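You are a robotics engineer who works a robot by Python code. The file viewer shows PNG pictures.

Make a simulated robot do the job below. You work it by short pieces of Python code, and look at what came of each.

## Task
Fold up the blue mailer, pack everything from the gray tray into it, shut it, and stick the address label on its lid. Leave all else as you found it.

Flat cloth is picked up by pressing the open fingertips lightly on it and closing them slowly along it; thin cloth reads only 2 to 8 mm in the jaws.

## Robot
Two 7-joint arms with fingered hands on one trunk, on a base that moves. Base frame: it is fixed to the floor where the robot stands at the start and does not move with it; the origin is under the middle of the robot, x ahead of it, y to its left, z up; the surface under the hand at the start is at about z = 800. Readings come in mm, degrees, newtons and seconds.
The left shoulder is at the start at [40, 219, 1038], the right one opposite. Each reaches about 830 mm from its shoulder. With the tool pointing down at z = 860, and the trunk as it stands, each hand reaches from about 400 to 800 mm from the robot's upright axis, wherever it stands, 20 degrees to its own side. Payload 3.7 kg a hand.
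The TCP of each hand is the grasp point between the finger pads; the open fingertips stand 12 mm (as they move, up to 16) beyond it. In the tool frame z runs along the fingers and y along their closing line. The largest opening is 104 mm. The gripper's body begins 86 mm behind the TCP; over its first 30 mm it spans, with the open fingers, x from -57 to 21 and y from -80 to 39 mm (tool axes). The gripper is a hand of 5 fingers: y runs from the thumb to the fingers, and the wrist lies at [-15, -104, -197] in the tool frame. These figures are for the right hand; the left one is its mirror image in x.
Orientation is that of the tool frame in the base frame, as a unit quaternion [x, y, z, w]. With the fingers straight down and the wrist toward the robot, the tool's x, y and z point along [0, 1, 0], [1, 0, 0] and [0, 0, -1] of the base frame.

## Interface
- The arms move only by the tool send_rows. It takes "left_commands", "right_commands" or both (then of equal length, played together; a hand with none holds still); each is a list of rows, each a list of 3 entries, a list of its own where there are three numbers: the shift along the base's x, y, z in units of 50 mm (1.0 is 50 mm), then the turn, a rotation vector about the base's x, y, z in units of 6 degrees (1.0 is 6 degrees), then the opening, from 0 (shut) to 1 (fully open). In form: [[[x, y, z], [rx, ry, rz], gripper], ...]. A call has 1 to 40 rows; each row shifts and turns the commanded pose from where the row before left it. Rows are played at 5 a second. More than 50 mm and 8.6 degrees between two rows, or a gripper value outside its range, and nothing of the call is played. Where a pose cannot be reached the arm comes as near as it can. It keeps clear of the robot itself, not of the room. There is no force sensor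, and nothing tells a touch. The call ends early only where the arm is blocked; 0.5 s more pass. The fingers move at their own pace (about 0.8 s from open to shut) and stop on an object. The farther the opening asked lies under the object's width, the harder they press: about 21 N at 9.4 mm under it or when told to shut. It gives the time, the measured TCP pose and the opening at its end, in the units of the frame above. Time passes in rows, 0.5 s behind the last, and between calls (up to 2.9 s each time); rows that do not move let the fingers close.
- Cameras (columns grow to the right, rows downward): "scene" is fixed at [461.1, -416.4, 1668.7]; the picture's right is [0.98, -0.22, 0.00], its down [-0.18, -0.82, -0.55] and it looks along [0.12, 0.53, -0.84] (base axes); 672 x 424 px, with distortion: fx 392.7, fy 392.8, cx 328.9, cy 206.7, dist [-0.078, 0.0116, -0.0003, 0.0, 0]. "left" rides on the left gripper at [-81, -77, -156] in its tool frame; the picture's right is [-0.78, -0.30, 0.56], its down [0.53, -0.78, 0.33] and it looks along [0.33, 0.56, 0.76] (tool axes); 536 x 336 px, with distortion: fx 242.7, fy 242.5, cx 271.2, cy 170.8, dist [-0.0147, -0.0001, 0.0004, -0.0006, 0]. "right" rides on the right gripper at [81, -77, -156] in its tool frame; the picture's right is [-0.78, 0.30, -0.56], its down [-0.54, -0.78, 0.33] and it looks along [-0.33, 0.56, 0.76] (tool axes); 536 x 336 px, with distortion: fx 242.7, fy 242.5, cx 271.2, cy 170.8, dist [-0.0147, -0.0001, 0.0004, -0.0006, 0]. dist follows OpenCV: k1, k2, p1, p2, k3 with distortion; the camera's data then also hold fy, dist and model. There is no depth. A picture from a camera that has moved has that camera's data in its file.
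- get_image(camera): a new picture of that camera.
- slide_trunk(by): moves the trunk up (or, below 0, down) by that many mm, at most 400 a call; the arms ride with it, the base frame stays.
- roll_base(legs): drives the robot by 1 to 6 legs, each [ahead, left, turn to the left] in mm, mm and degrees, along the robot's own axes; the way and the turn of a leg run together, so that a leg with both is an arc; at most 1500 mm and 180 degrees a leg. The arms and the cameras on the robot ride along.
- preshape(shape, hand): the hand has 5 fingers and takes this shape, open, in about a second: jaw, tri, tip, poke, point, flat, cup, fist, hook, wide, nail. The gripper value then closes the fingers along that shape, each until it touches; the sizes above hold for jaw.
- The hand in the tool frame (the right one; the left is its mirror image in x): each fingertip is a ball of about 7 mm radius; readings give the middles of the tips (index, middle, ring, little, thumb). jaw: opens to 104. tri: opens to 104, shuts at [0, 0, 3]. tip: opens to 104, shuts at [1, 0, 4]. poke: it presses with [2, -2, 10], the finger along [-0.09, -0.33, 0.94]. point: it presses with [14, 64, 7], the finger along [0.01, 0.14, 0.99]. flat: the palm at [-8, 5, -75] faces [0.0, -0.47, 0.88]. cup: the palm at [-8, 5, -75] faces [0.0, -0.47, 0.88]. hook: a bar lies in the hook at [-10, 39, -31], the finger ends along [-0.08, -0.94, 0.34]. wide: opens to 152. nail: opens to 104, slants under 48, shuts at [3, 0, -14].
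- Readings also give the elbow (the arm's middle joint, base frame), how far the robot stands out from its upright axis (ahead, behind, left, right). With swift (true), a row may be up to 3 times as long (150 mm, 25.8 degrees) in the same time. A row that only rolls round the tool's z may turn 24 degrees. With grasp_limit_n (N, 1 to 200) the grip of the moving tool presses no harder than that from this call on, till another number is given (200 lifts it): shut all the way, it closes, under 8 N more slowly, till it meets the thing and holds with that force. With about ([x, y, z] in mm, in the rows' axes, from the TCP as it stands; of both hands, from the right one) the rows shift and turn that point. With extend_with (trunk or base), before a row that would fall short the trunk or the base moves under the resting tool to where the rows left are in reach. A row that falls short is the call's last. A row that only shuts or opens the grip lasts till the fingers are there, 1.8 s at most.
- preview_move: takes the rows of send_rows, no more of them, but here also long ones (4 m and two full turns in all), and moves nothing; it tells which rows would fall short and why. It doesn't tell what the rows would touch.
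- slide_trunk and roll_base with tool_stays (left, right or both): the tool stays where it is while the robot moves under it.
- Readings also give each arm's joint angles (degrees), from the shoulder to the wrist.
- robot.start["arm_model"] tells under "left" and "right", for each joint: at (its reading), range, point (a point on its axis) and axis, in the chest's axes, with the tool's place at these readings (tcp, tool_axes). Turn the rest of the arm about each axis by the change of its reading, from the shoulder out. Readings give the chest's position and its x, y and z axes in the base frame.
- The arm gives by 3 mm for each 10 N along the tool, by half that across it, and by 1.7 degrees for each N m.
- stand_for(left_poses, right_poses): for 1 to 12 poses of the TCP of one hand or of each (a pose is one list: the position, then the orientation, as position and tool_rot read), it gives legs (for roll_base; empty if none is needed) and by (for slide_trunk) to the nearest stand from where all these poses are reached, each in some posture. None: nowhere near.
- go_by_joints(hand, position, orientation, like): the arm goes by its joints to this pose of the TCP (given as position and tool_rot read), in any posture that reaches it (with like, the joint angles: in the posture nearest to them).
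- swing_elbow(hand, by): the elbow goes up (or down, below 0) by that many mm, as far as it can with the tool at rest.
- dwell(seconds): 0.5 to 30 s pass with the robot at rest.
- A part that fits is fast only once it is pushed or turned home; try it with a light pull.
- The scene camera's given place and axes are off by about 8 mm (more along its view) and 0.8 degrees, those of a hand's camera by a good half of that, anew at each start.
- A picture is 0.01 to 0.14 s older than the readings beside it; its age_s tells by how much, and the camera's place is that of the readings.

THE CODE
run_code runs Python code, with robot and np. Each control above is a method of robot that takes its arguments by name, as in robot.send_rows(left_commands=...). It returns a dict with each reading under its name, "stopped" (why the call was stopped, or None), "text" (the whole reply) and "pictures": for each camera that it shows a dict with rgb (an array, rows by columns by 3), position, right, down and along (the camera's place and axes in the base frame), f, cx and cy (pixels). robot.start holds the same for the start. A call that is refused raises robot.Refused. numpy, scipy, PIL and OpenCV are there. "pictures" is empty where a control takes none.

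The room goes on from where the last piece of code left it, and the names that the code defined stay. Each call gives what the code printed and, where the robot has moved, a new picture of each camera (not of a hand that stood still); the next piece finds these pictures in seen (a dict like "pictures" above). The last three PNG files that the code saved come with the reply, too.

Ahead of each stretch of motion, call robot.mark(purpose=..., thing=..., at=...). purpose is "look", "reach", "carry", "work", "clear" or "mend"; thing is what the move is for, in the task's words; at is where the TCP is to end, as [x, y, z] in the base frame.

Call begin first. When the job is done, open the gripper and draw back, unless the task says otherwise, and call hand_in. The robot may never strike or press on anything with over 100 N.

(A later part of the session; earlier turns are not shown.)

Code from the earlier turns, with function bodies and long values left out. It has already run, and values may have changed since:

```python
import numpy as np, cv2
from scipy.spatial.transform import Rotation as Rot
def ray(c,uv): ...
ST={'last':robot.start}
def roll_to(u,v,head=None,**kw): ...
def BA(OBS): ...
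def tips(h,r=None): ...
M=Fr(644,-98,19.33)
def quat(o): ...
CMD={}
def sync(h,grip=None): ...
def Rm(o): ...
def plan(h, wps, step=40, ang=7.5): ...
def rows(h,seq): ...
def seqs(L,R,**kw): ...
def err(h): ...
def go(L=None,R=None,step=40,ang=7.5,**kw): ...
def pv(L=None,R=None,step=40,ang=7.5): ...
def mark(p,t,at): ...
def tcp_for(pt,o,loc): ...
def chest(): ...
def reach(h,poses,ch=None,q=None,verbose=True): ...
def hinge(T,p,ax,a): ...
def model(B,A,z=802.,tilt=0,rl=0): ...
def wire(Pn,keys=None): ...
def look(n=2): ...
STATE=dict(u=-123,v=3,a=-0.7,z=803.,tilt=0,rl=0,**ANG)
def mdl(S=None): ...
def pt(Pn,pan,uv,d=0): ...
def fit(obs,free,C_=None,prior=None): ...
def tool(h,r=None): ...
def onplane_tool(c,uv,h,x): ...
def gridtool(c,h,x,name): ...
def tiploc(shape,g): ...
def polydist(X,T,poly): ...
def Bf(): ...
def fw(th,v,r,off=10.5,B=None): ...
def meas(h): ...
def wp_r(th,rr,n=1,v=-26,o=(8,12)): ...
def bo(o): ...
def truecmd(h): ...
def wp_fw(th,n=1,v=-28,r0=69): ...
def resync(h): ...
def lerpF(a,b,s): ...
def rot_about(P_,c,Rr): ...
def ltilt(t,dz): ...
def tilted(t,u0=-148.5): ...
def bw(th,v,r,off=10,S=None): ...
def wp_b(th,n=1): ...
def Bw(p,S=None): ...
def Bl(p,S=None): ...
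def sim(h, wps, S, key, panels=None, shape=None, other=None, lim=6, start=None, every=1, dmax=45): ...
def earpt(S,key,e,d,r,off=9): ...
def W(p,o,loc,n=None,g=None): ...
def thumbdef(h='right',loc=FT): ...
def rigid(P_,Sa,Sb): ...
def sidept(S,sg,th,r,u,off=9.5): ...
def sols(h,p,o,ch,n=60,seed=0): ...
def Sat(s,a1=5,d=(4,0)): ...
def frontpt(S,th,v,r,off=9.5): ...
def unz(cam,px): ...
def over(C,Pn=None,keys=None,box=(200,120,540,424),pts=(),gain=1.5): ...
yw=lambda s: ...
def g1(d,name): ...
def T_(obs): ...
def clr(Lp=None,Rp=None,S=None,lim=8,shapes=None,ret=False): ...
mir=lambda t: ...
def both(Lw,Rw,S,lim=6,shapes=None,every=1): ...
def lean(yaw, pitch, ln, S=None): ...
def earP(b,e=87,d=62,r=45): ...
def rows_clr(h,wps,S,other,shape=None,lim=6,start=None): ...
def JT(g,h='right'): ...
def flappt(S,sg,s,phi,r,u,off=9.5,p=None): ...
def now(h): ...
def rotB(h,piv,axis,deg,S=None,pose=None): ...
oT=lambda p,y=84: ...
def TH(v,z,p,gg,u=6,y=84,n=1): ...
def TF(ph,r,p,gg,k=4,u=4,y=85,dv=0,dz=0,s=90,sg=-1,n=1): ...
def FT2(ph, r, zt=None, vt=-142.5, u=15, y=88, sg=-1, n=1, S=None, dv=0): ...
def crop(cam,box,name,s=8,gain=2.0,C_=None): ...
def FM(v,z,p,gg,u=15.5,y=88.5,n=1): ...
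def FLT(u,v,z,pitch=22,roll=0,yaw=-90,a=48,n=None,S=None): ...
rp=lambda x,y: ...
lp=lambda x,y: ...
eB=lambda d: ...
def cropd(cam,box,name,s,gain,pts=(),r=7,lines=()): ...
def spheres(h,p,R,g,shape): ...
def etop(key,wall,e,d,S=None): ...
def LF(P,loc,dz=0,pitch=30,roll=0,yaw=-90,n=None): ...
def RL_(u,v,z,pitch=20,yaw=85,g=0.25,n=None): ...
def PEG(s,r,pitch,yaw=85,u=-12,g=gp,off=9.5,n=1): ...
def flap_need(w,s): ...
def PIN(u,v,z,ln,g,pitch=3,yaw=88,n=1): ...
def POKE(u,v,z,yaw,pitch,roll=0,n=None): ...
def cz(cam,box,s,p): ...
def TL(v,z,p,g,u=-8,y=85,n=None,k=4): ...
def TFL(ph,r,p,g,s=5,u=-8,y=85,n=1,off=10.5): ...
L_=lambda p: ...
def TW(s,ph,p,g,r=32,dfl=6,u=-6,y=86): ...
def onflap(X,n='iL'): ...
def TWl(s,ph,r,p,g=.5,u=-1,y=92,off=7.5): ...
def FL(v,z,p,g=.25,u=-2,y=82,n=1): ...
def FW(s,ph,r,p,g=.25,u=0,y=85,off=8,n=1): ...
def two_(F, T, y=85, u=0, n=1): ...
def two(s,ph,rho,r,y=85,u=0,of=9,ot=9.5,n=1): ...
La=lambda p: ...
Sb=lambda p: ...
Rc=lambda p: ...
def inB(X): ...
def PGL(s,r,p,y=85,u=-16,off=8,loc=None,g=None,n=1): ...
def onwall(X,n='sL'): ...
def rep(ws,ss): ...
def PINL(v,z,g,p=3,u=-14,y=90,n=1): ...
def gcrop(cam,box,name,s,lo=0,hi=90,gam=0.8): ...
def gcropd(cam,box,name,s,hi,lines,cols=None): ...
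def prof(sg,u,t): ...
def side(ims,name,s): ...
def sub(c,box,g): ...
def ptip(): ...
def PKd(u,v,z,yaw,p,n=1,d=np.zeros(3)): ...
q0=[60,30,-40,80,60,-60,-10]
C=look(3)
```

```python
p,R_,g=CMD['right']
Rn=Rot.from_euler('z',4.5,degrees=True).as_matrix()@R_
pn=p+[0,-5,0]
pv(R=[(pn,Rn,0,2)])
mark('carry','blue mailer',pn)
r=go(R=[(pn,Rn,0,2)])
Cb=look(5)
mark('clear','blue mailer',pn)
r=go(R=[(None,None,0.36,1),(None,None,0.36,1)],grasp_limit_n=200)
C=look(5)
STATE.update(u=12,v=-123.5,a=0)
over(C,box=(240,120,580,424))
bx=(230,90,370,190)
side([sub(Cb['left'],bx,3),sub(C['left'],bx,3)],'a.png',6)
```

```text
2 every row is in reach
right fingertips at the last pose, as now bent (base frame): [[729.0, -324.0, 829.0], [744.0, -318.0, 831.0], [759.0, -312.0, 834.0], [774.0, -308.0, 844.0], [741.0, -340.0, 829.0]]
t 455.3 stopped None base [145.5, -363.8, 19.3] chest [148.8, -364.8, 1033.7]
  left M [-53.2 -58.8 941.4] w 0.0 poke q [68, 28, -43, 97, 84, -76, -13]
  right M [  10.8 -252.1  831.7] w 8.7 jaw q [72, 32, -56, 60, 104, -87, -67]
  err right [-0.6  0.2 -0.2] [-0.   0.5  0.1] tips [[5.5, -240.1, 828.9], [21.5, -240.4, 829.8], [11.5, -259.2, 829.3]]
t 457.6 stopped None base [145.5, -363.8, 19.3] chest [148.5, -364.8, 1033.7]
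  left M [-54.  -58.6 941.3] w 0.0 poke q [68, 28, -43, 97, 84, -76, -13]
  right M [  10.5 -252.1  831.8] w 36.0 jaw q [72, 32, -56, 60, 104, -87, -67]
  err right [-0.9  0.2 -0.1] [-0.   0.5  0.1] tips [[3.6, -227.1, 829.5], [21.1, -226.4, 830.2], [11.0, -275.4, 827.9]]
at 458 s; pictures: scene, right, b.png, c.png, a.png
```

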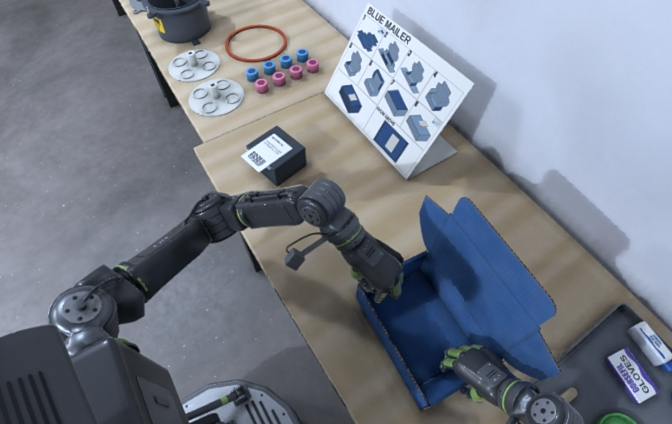

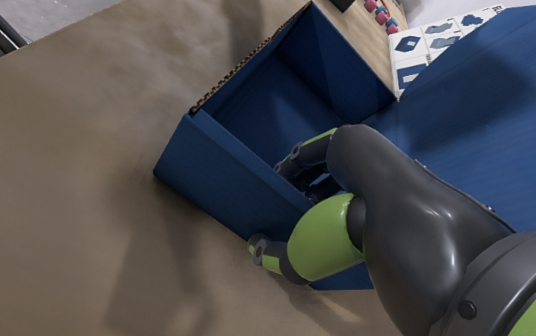

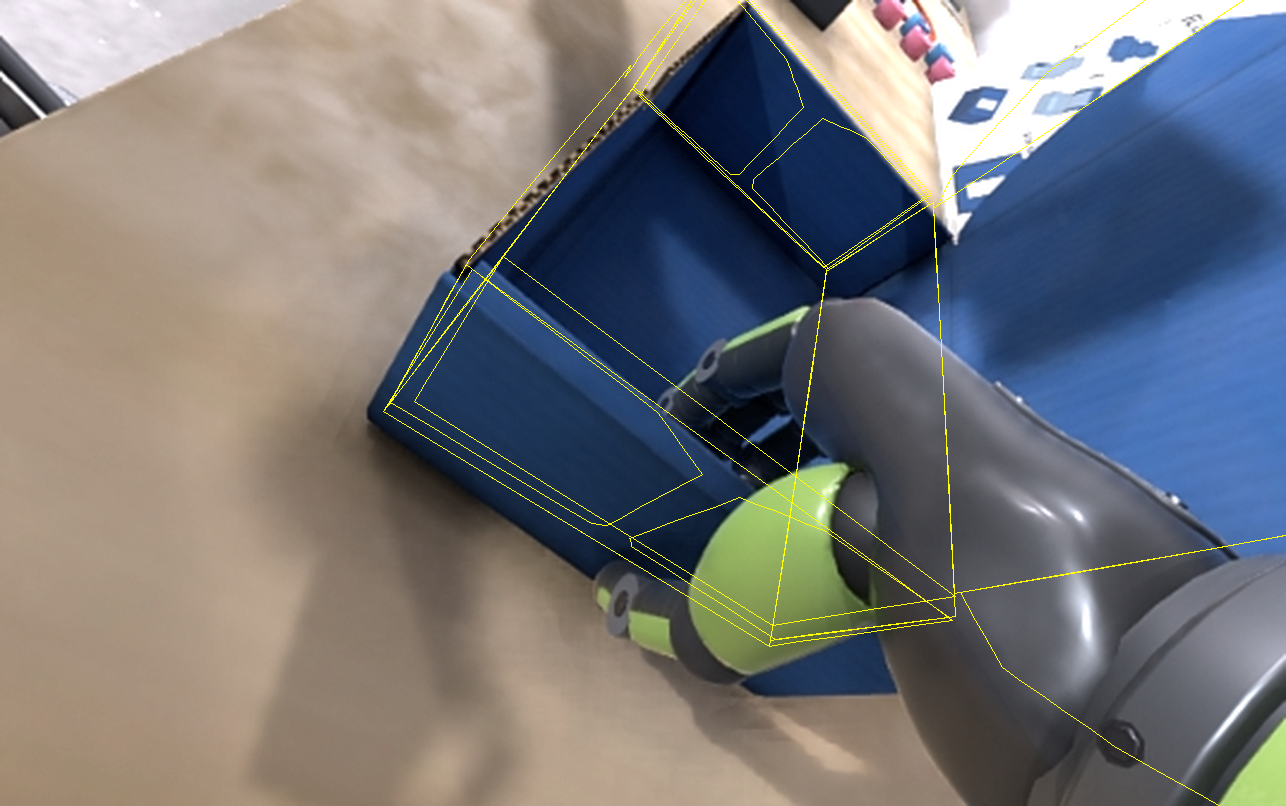

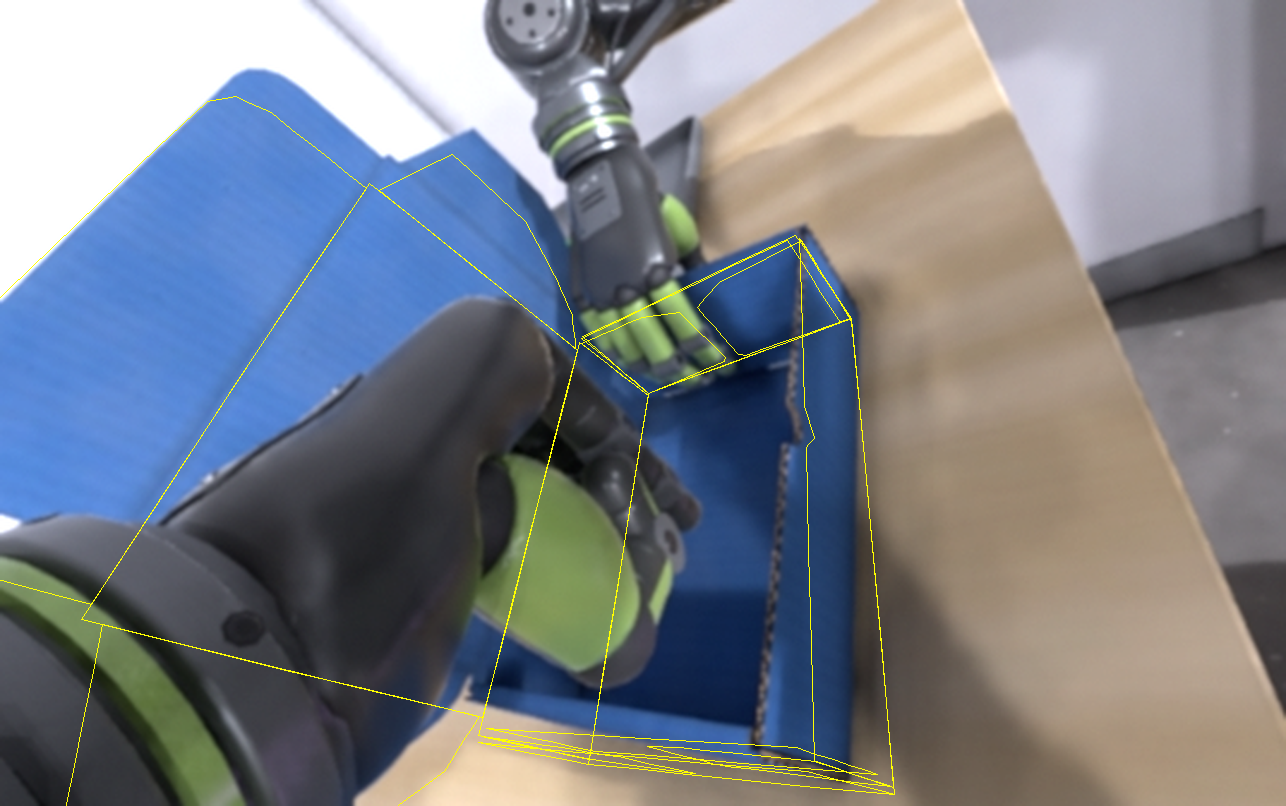

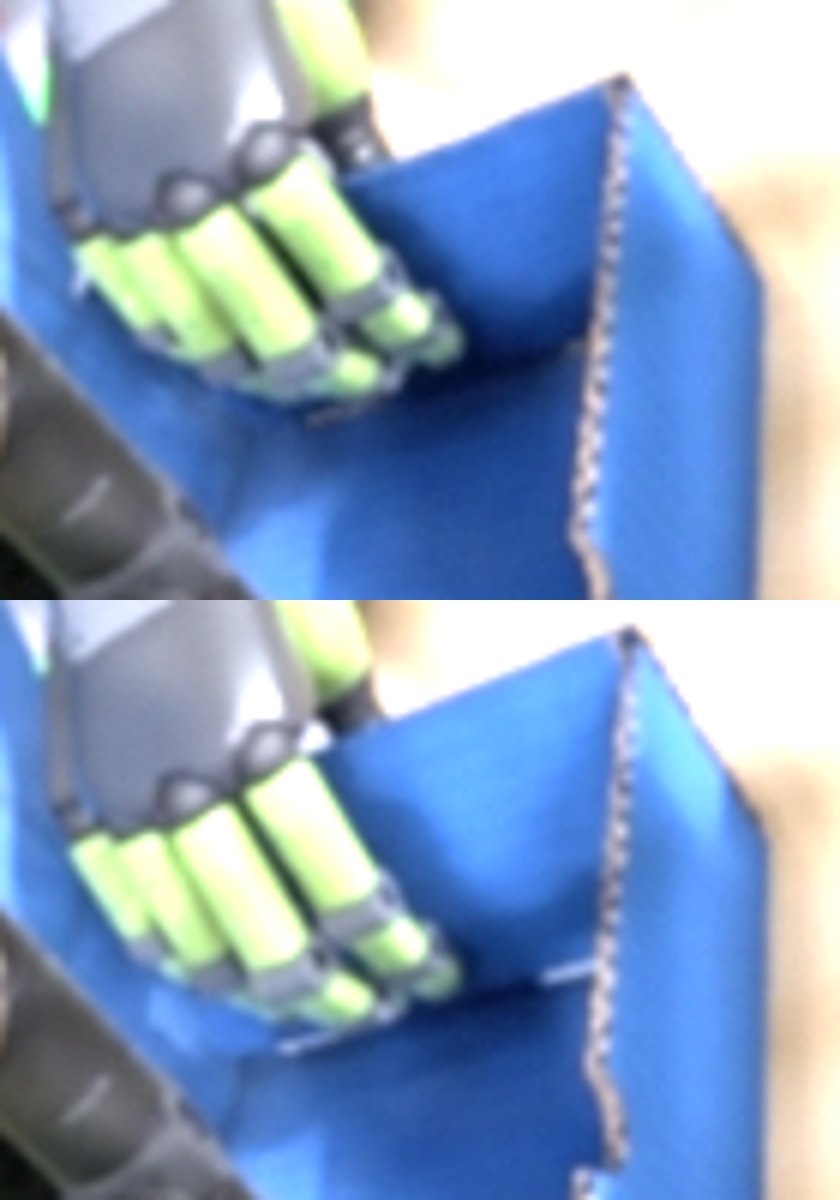

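```python
fit([('right','f',(-163,-129),(466,264)),('right','f',(-163,129),(745,2)),('left','f',(-163,129),(757,745)),('left','f',(-163,-129),(803,232)),('right','b',(163,125),(954,240)),('left','b',(163,125),(470,685)),('left','lid',(330,-121),(386,157))],['u','v','a'])
over(C,box=(240,120,580,424))
crop('right',(150,70,290,200),'a.png',7,2.5)
```

```text
{'u': 21.8, 'v': -134.1, 'a': -4.9} res [2.8 1.2 0.5 1.3 1.9 1.3 3.1]
at 458 s; pictures: b.png, c.png, a.png
```

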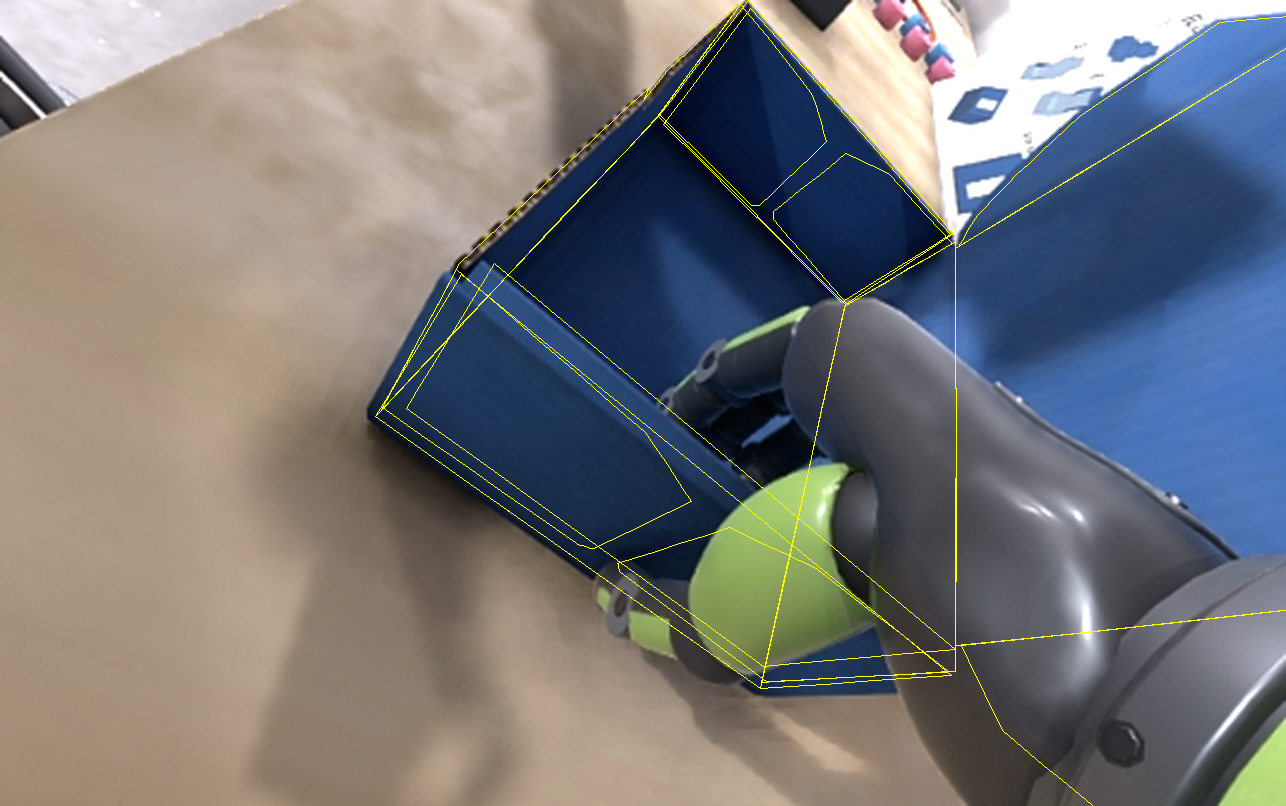

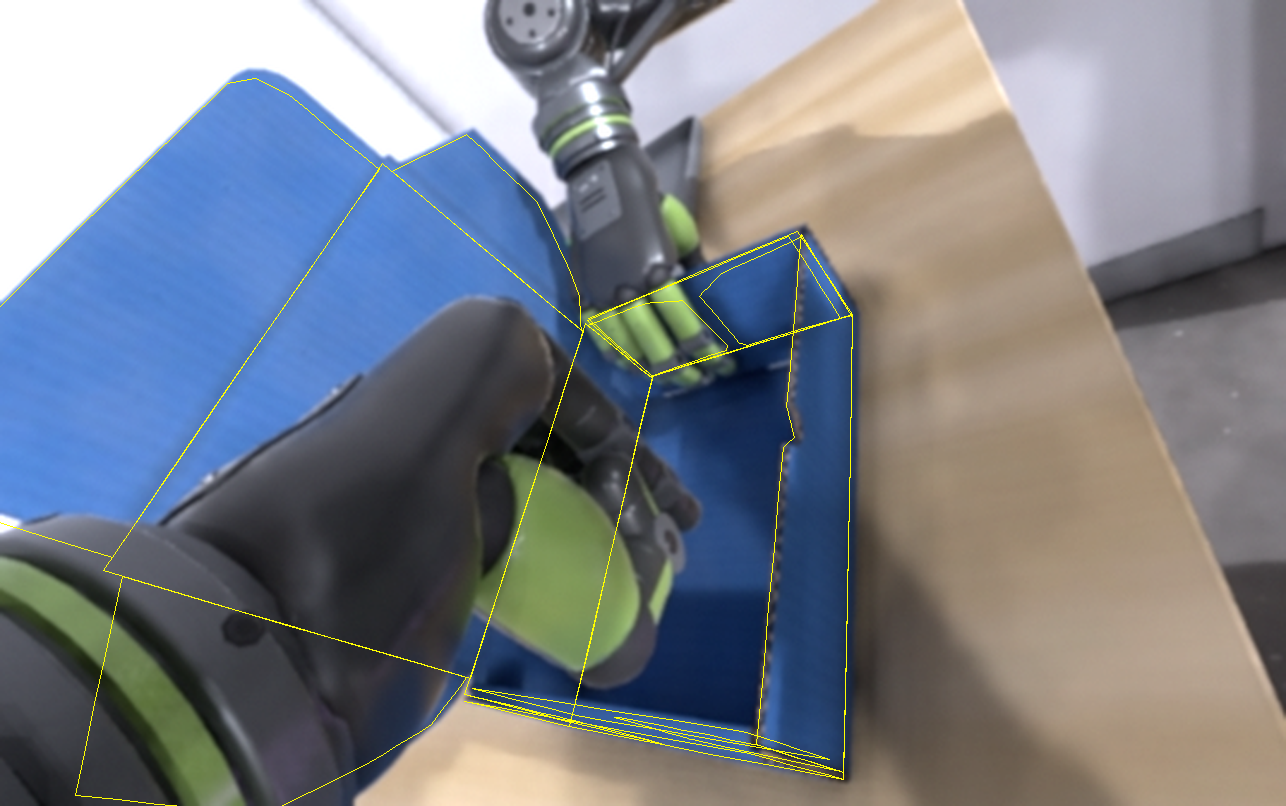

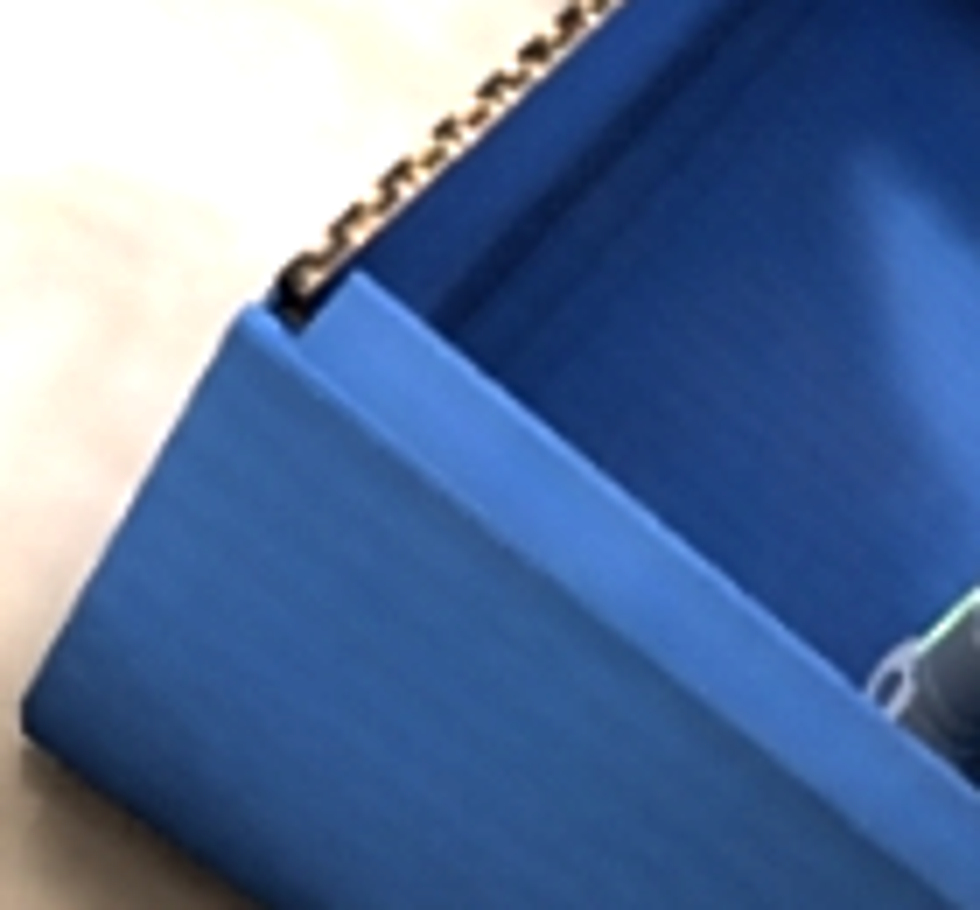

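```python
STATE['iR']=167; STATE['sR']=88.5
Lw=[POKE(-64,-80,112,-47,30,n=4),POKE(-60,-126,100,-42,33,n=2)]
rows_clr('left',Lw,STATE,None,'poke')
w=POKE(-60,-126,82,-42,33); clr(w[:3],None,STATE,6,{'left':'poke'})
pv(L=Lw,step=48)
mark('mend','blue mailer: right spine',Lw[-1][0])
r=go(L=Lw,step=48); print(ptip().round(1))
C=look(8); over(C,box=(240,120,580,424))
crop('left',(280,200,370,290),'a.png',11,2.5)
```

```text
0 
1 
2 
3 LR 32 index/palm
4 LR 28 index/palm
5 LR 19 ringP/palm
LR 8 ringP/palm | l:eFR index3 | l:sR index-1 | l:iR index-4
6 every row is in reach
left fingertips at the last pose, as now bent (base frame): [[680.0, -354.0, 903.0], [660.0, -330.0, 942.0], [661.0, -312.0, 947.0], [662.0, -300.0, 951.0], [657.0, -345.0, 938.0]]
t 459.4 stopped None base [145.5, -363.7, 19.3] chest [148.8, -365.4, 1033.8]
  left M [ -47.5 -251.5  904.7] w 0.0 poke q [55, 4, -55, 102, 24, -60, 28]
  right M [  10.6 -252.3  832.1] w 36.0 jaw q [73, 32, -56, 60, 104, -87, -67]
  err left [ 0.7 -0.3 -0.5] [0.1 0.2 0.6] tips [[-50.2, -252.9, 901.8], [-61.2, -224.2, 942.7], [-69.0, -237.9, 937.6]]
[ -61.7 -124.5   99.3]
at 459 s; pictures: scene, left, b.png, c.png, a.png
```

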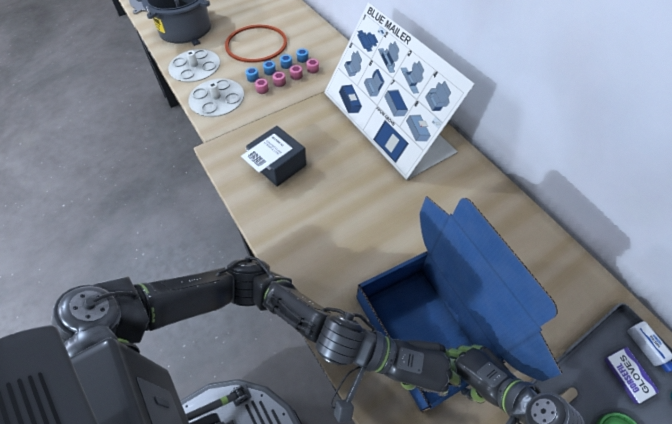

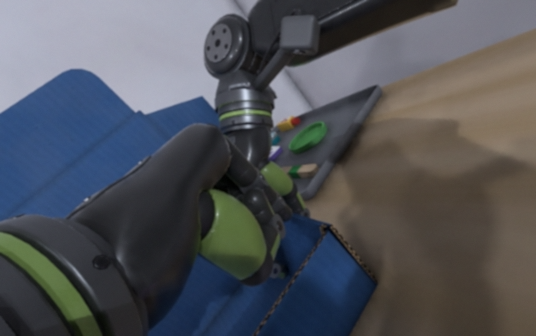

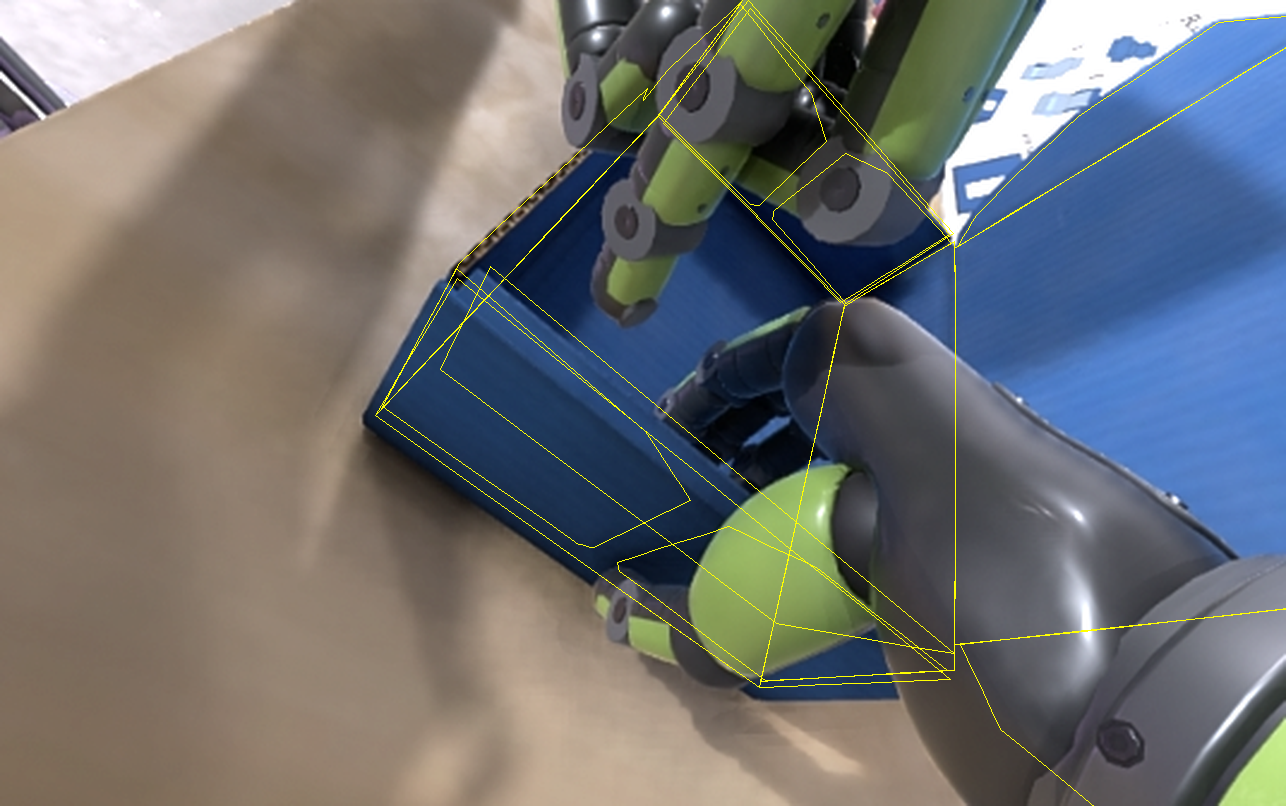

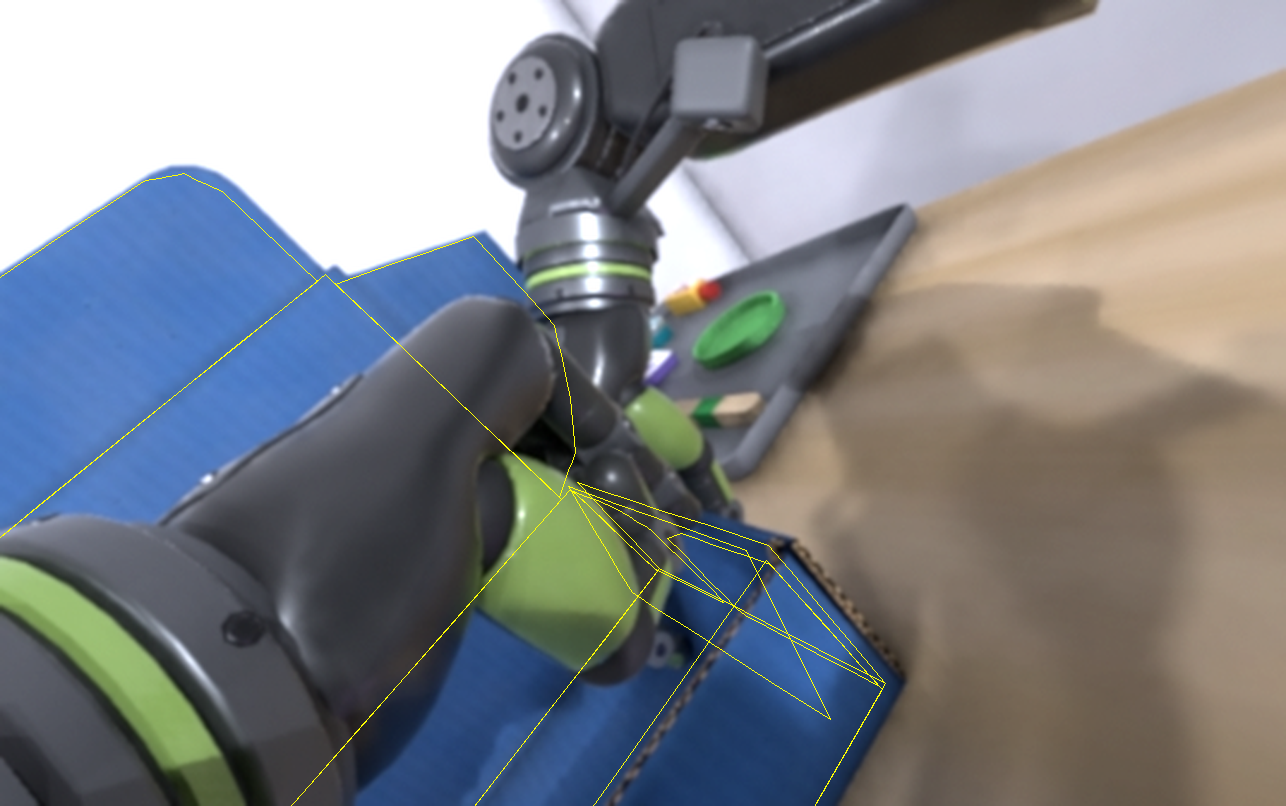

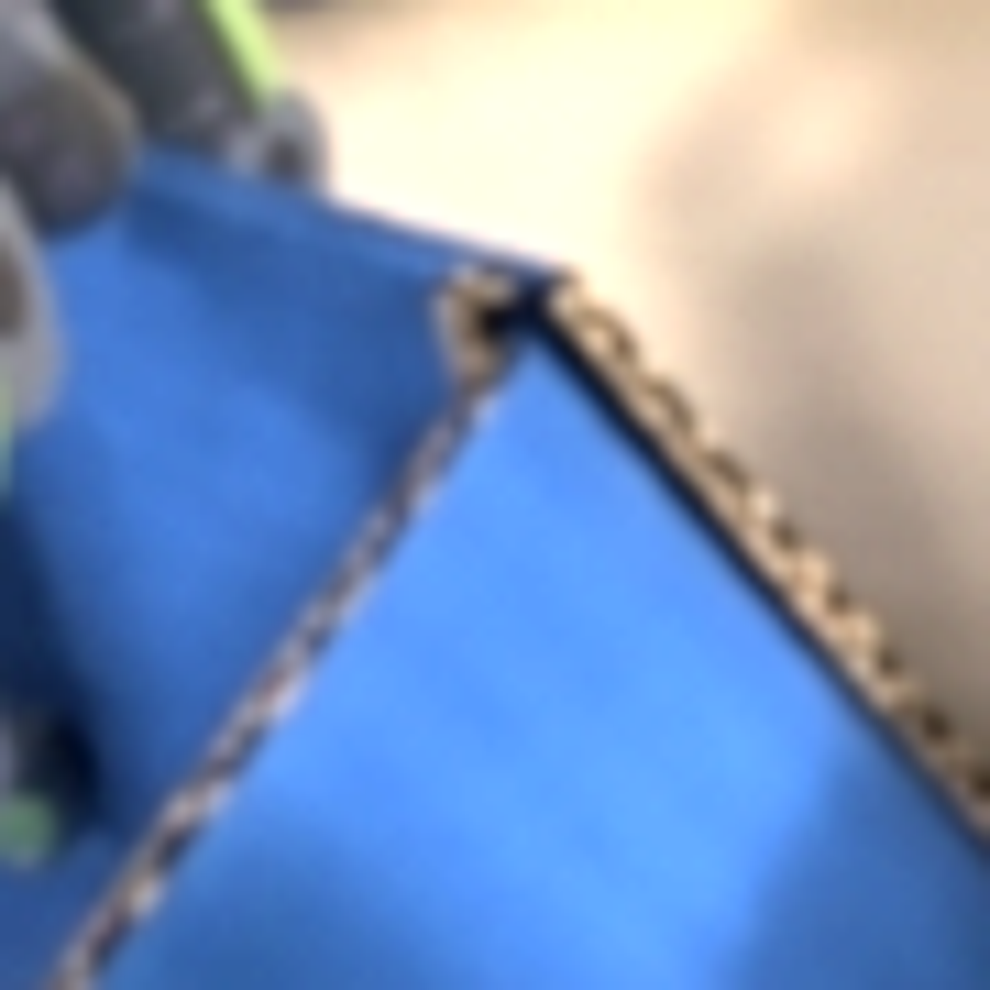

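```python
fit([('right','f',(-163,-129),(462,270)),('left','f',(-163,-129),(785,552)),('left','f',[(-163,-129),(-163,129)],(622,780)),('left','base',(-85.5,-131.5),(897,680)),('right','b',(163,125),(954,242)),('left','lid',(330,-121),(332,270)),('right','base',(-85.5,-131.5),(368,420))],['u','v','a'])
c=C['left']
def onplane_u(c,px,uB):
    o=Bl(M.l(c['position'])); d=Bl(M.l(np.array(c['position'])+100*ray(c,px)))-o
    return o+d*(uB-o[0])/d[0]
for nm,p in dict(outer_top=(575,272),outer_top_in=(545,295),spine_top_outer=(515,275),spine_top_inner=(452,278),flap_face=(445,335),flap_face2=(460,375),front_top=(530,335)).items():
    print(nm,[onplane_u(c,(280+p[0]/11,200+p[1]/11),uB).round(1).tolist() for uB in (-85.5,-82)])
print(Bl(M.l(c['position'])))
gcrop('left',(305,212,345,252),'a.png',24,0,140)
```

```text
{'u': 20.7, 'v': -136.8, 'a': -4.7} res [  5.3   5.2 100.    3.1   1.3   1.2   0.5]
outer_top [[-85.5, -139.2, 68.8], [-82.0, -140.7, 65.8]]
outer_top_in [[-85.5, -136.3, 69.8], [-82.0, -137.8, 66.8]]
spine_top_outer [[-85.5, -135.6, 73.0], [-82.0, -137.0, 70.1]]
spine_top_inner [[-85.5, -131.9, 77.3], [-82.0, -133.3, 74.5]]
flap_face [[-85.5, -128.8, 75.0], [-82.0, -130.0, 72.1]]
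flap_face2 [[-85.5, -127.6, 72.0], [-82.0, -128.8, 69.0]]
front_top [[-85.5, -133.5, 68.9], [-82.0, -134.8, 65.9]]
[-229.97964093  -77.75744607  192.98116037]
at 459 s; pictures: a.png
```

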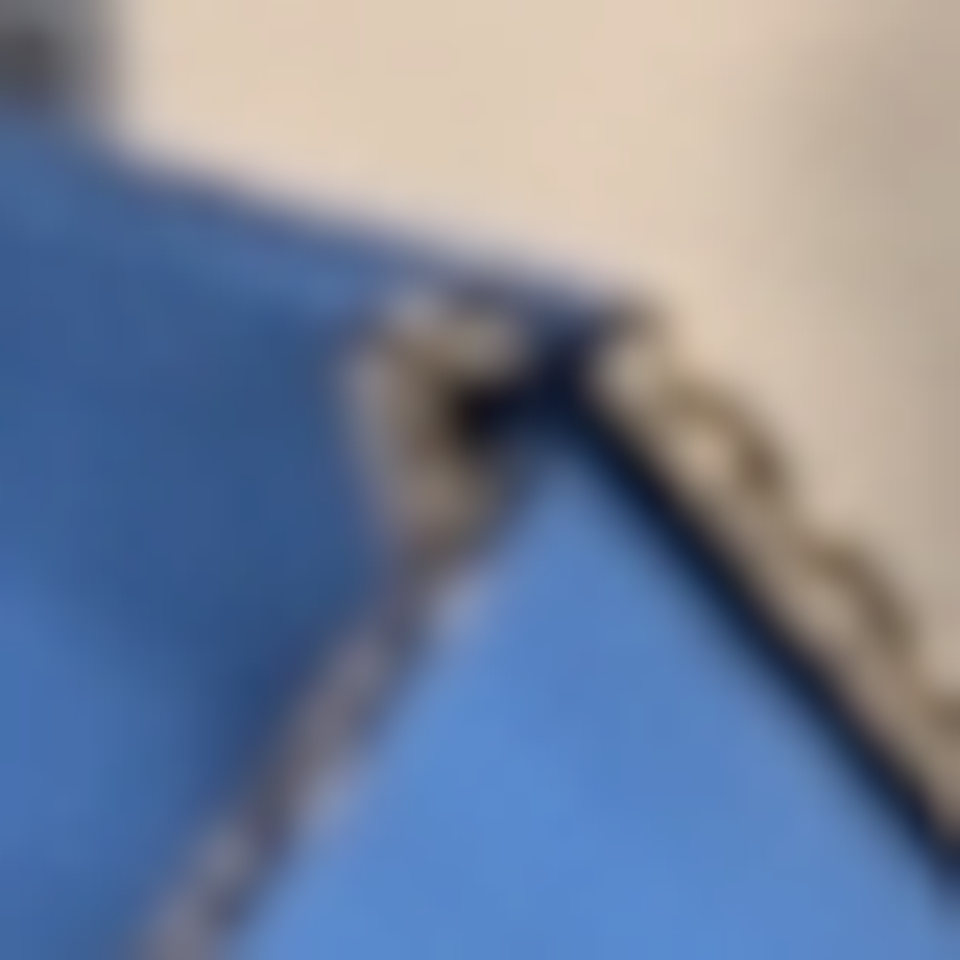

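```python
crop('right',(250,0,410,135),'a.png',7,5,Cb)
crop('left',(255,125,345,180),'b.png',12,4,Cb)
crop('left',(290,280,380,336),'c.png',12,2.5,Cb)
```

```text
at 459 s; pictures: a.png, b.png, c.png
```

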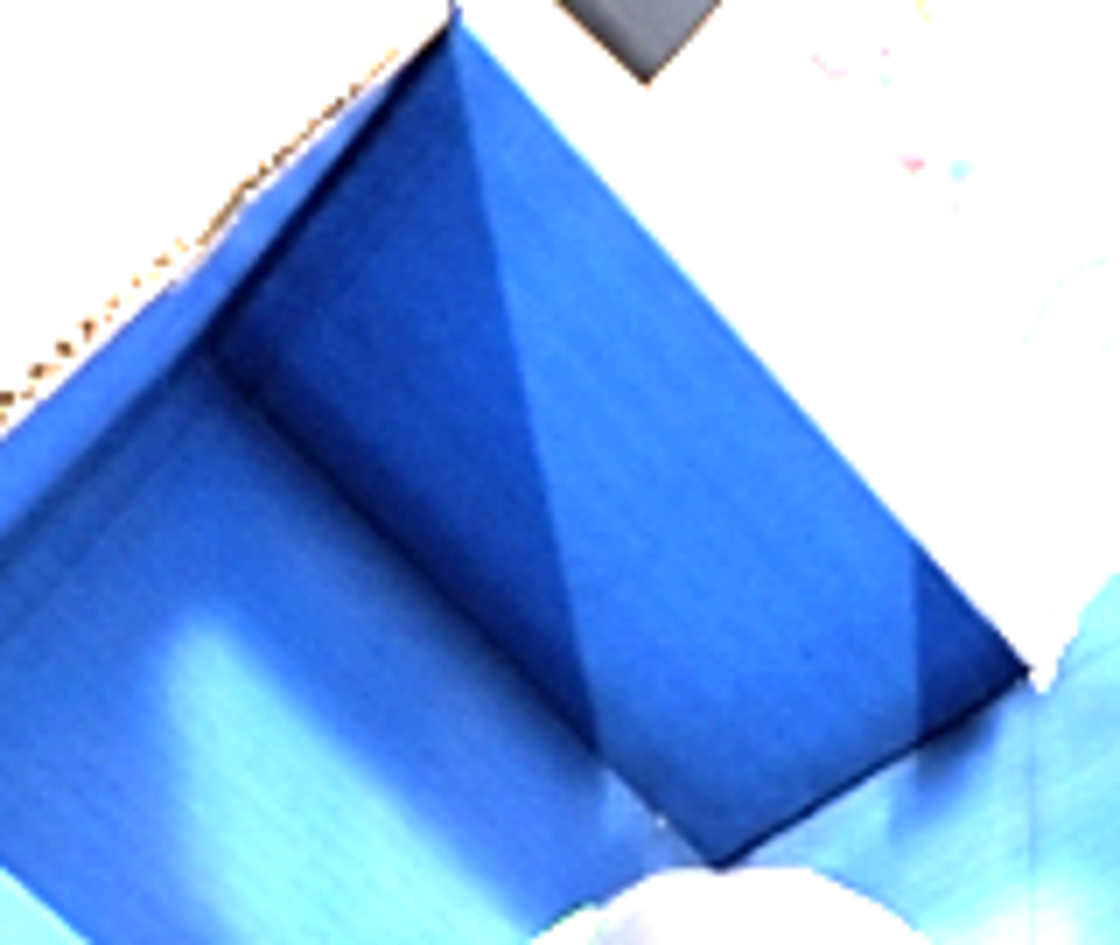

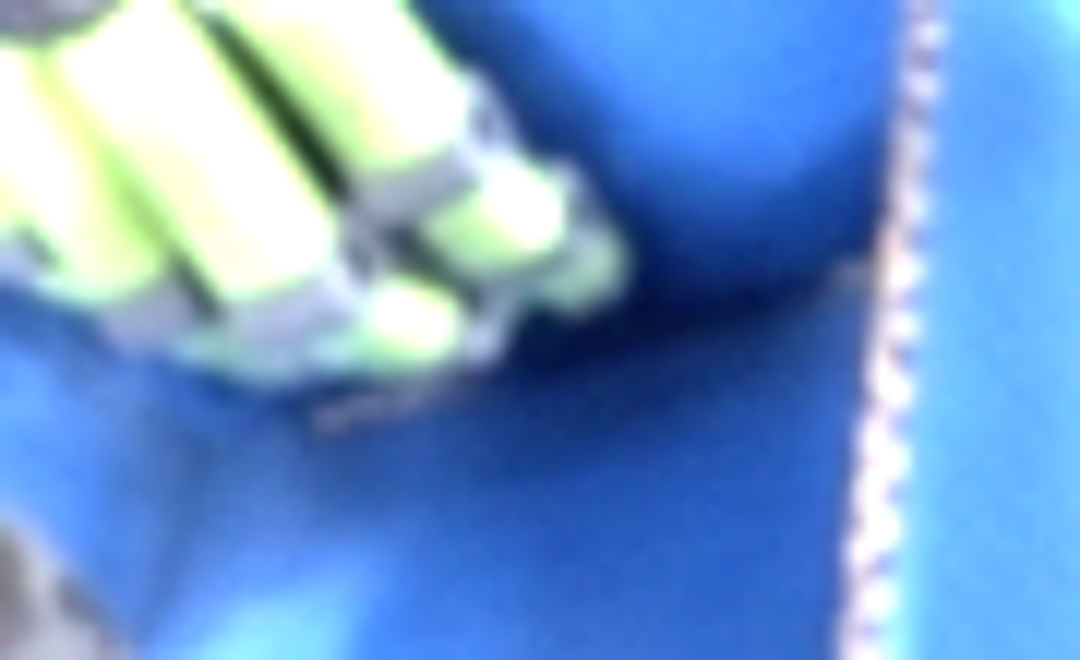

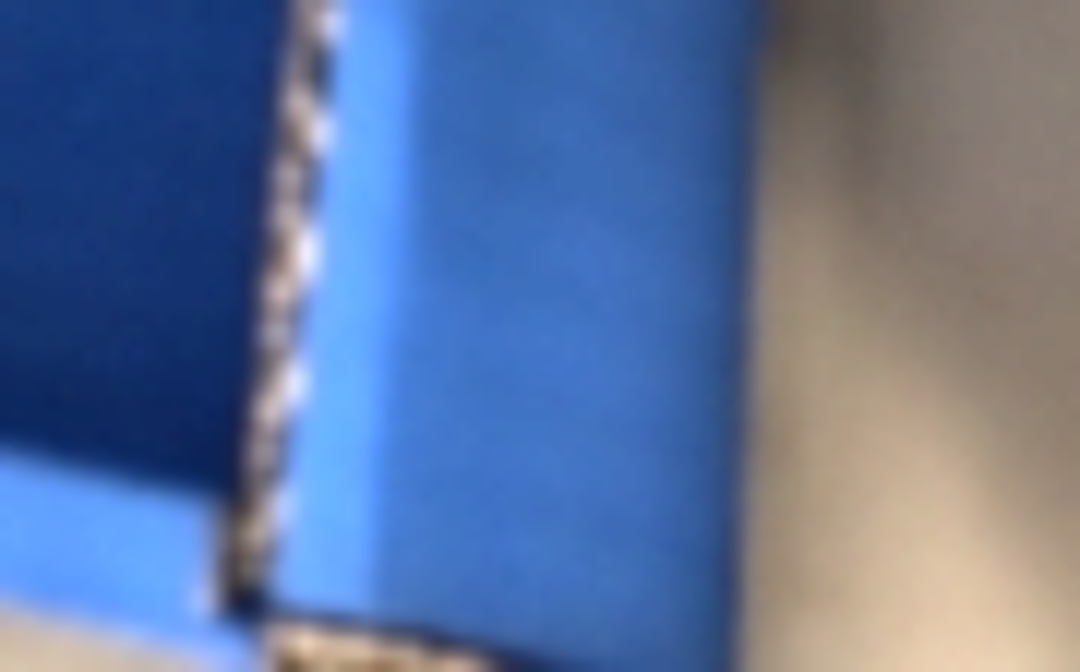

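```python
Copen=C
mark('mend','blue mailer: right side flap',CMD['right'][0])
r=go(R=[(None,None,0.0,1),(None,None,0.0,1)],grasp_limit_n=9); print(ST['last']['right_fingertips'])
C=look(8)
STATE.update(iR=180,sR=89.7,u=14,v=-124,a=-1)
over(C,box=(240,120,580,424))
crop('left',(270,190,360,280),'a.png',11,2.5)
```

```text
t 461.3 stopped None base [145.5, -363.7, 19.3] chest [149.0, -365.7, 1033.8]
  left M [ -46.9 -250.6  905.8] w 0.0 poke q [55, 4, -55, 102, 24, -60, 28]
  right M [  10.5 -251.6  832.2] w 15.0 jaw q [73, 32, -56, 60, 103, -87, -66]
  err right [-0.8  0.7  0.3] [-0.   0.5  0.1] tips [[3.9, -238.3, 829.0], [21.8, -237.4, 830.0], [10.5, -261.3, 830.8]]
[[6.3, 13.1, 4.4], [-11.6, 13.6, 3.3], [-27.0, 10.7, -0.5], [-42.6, 12.9, -11.9], [0.3, -9.8, 0.6]]
at 461 s; pictures: scene, right, b.png, c.png, a.png
```

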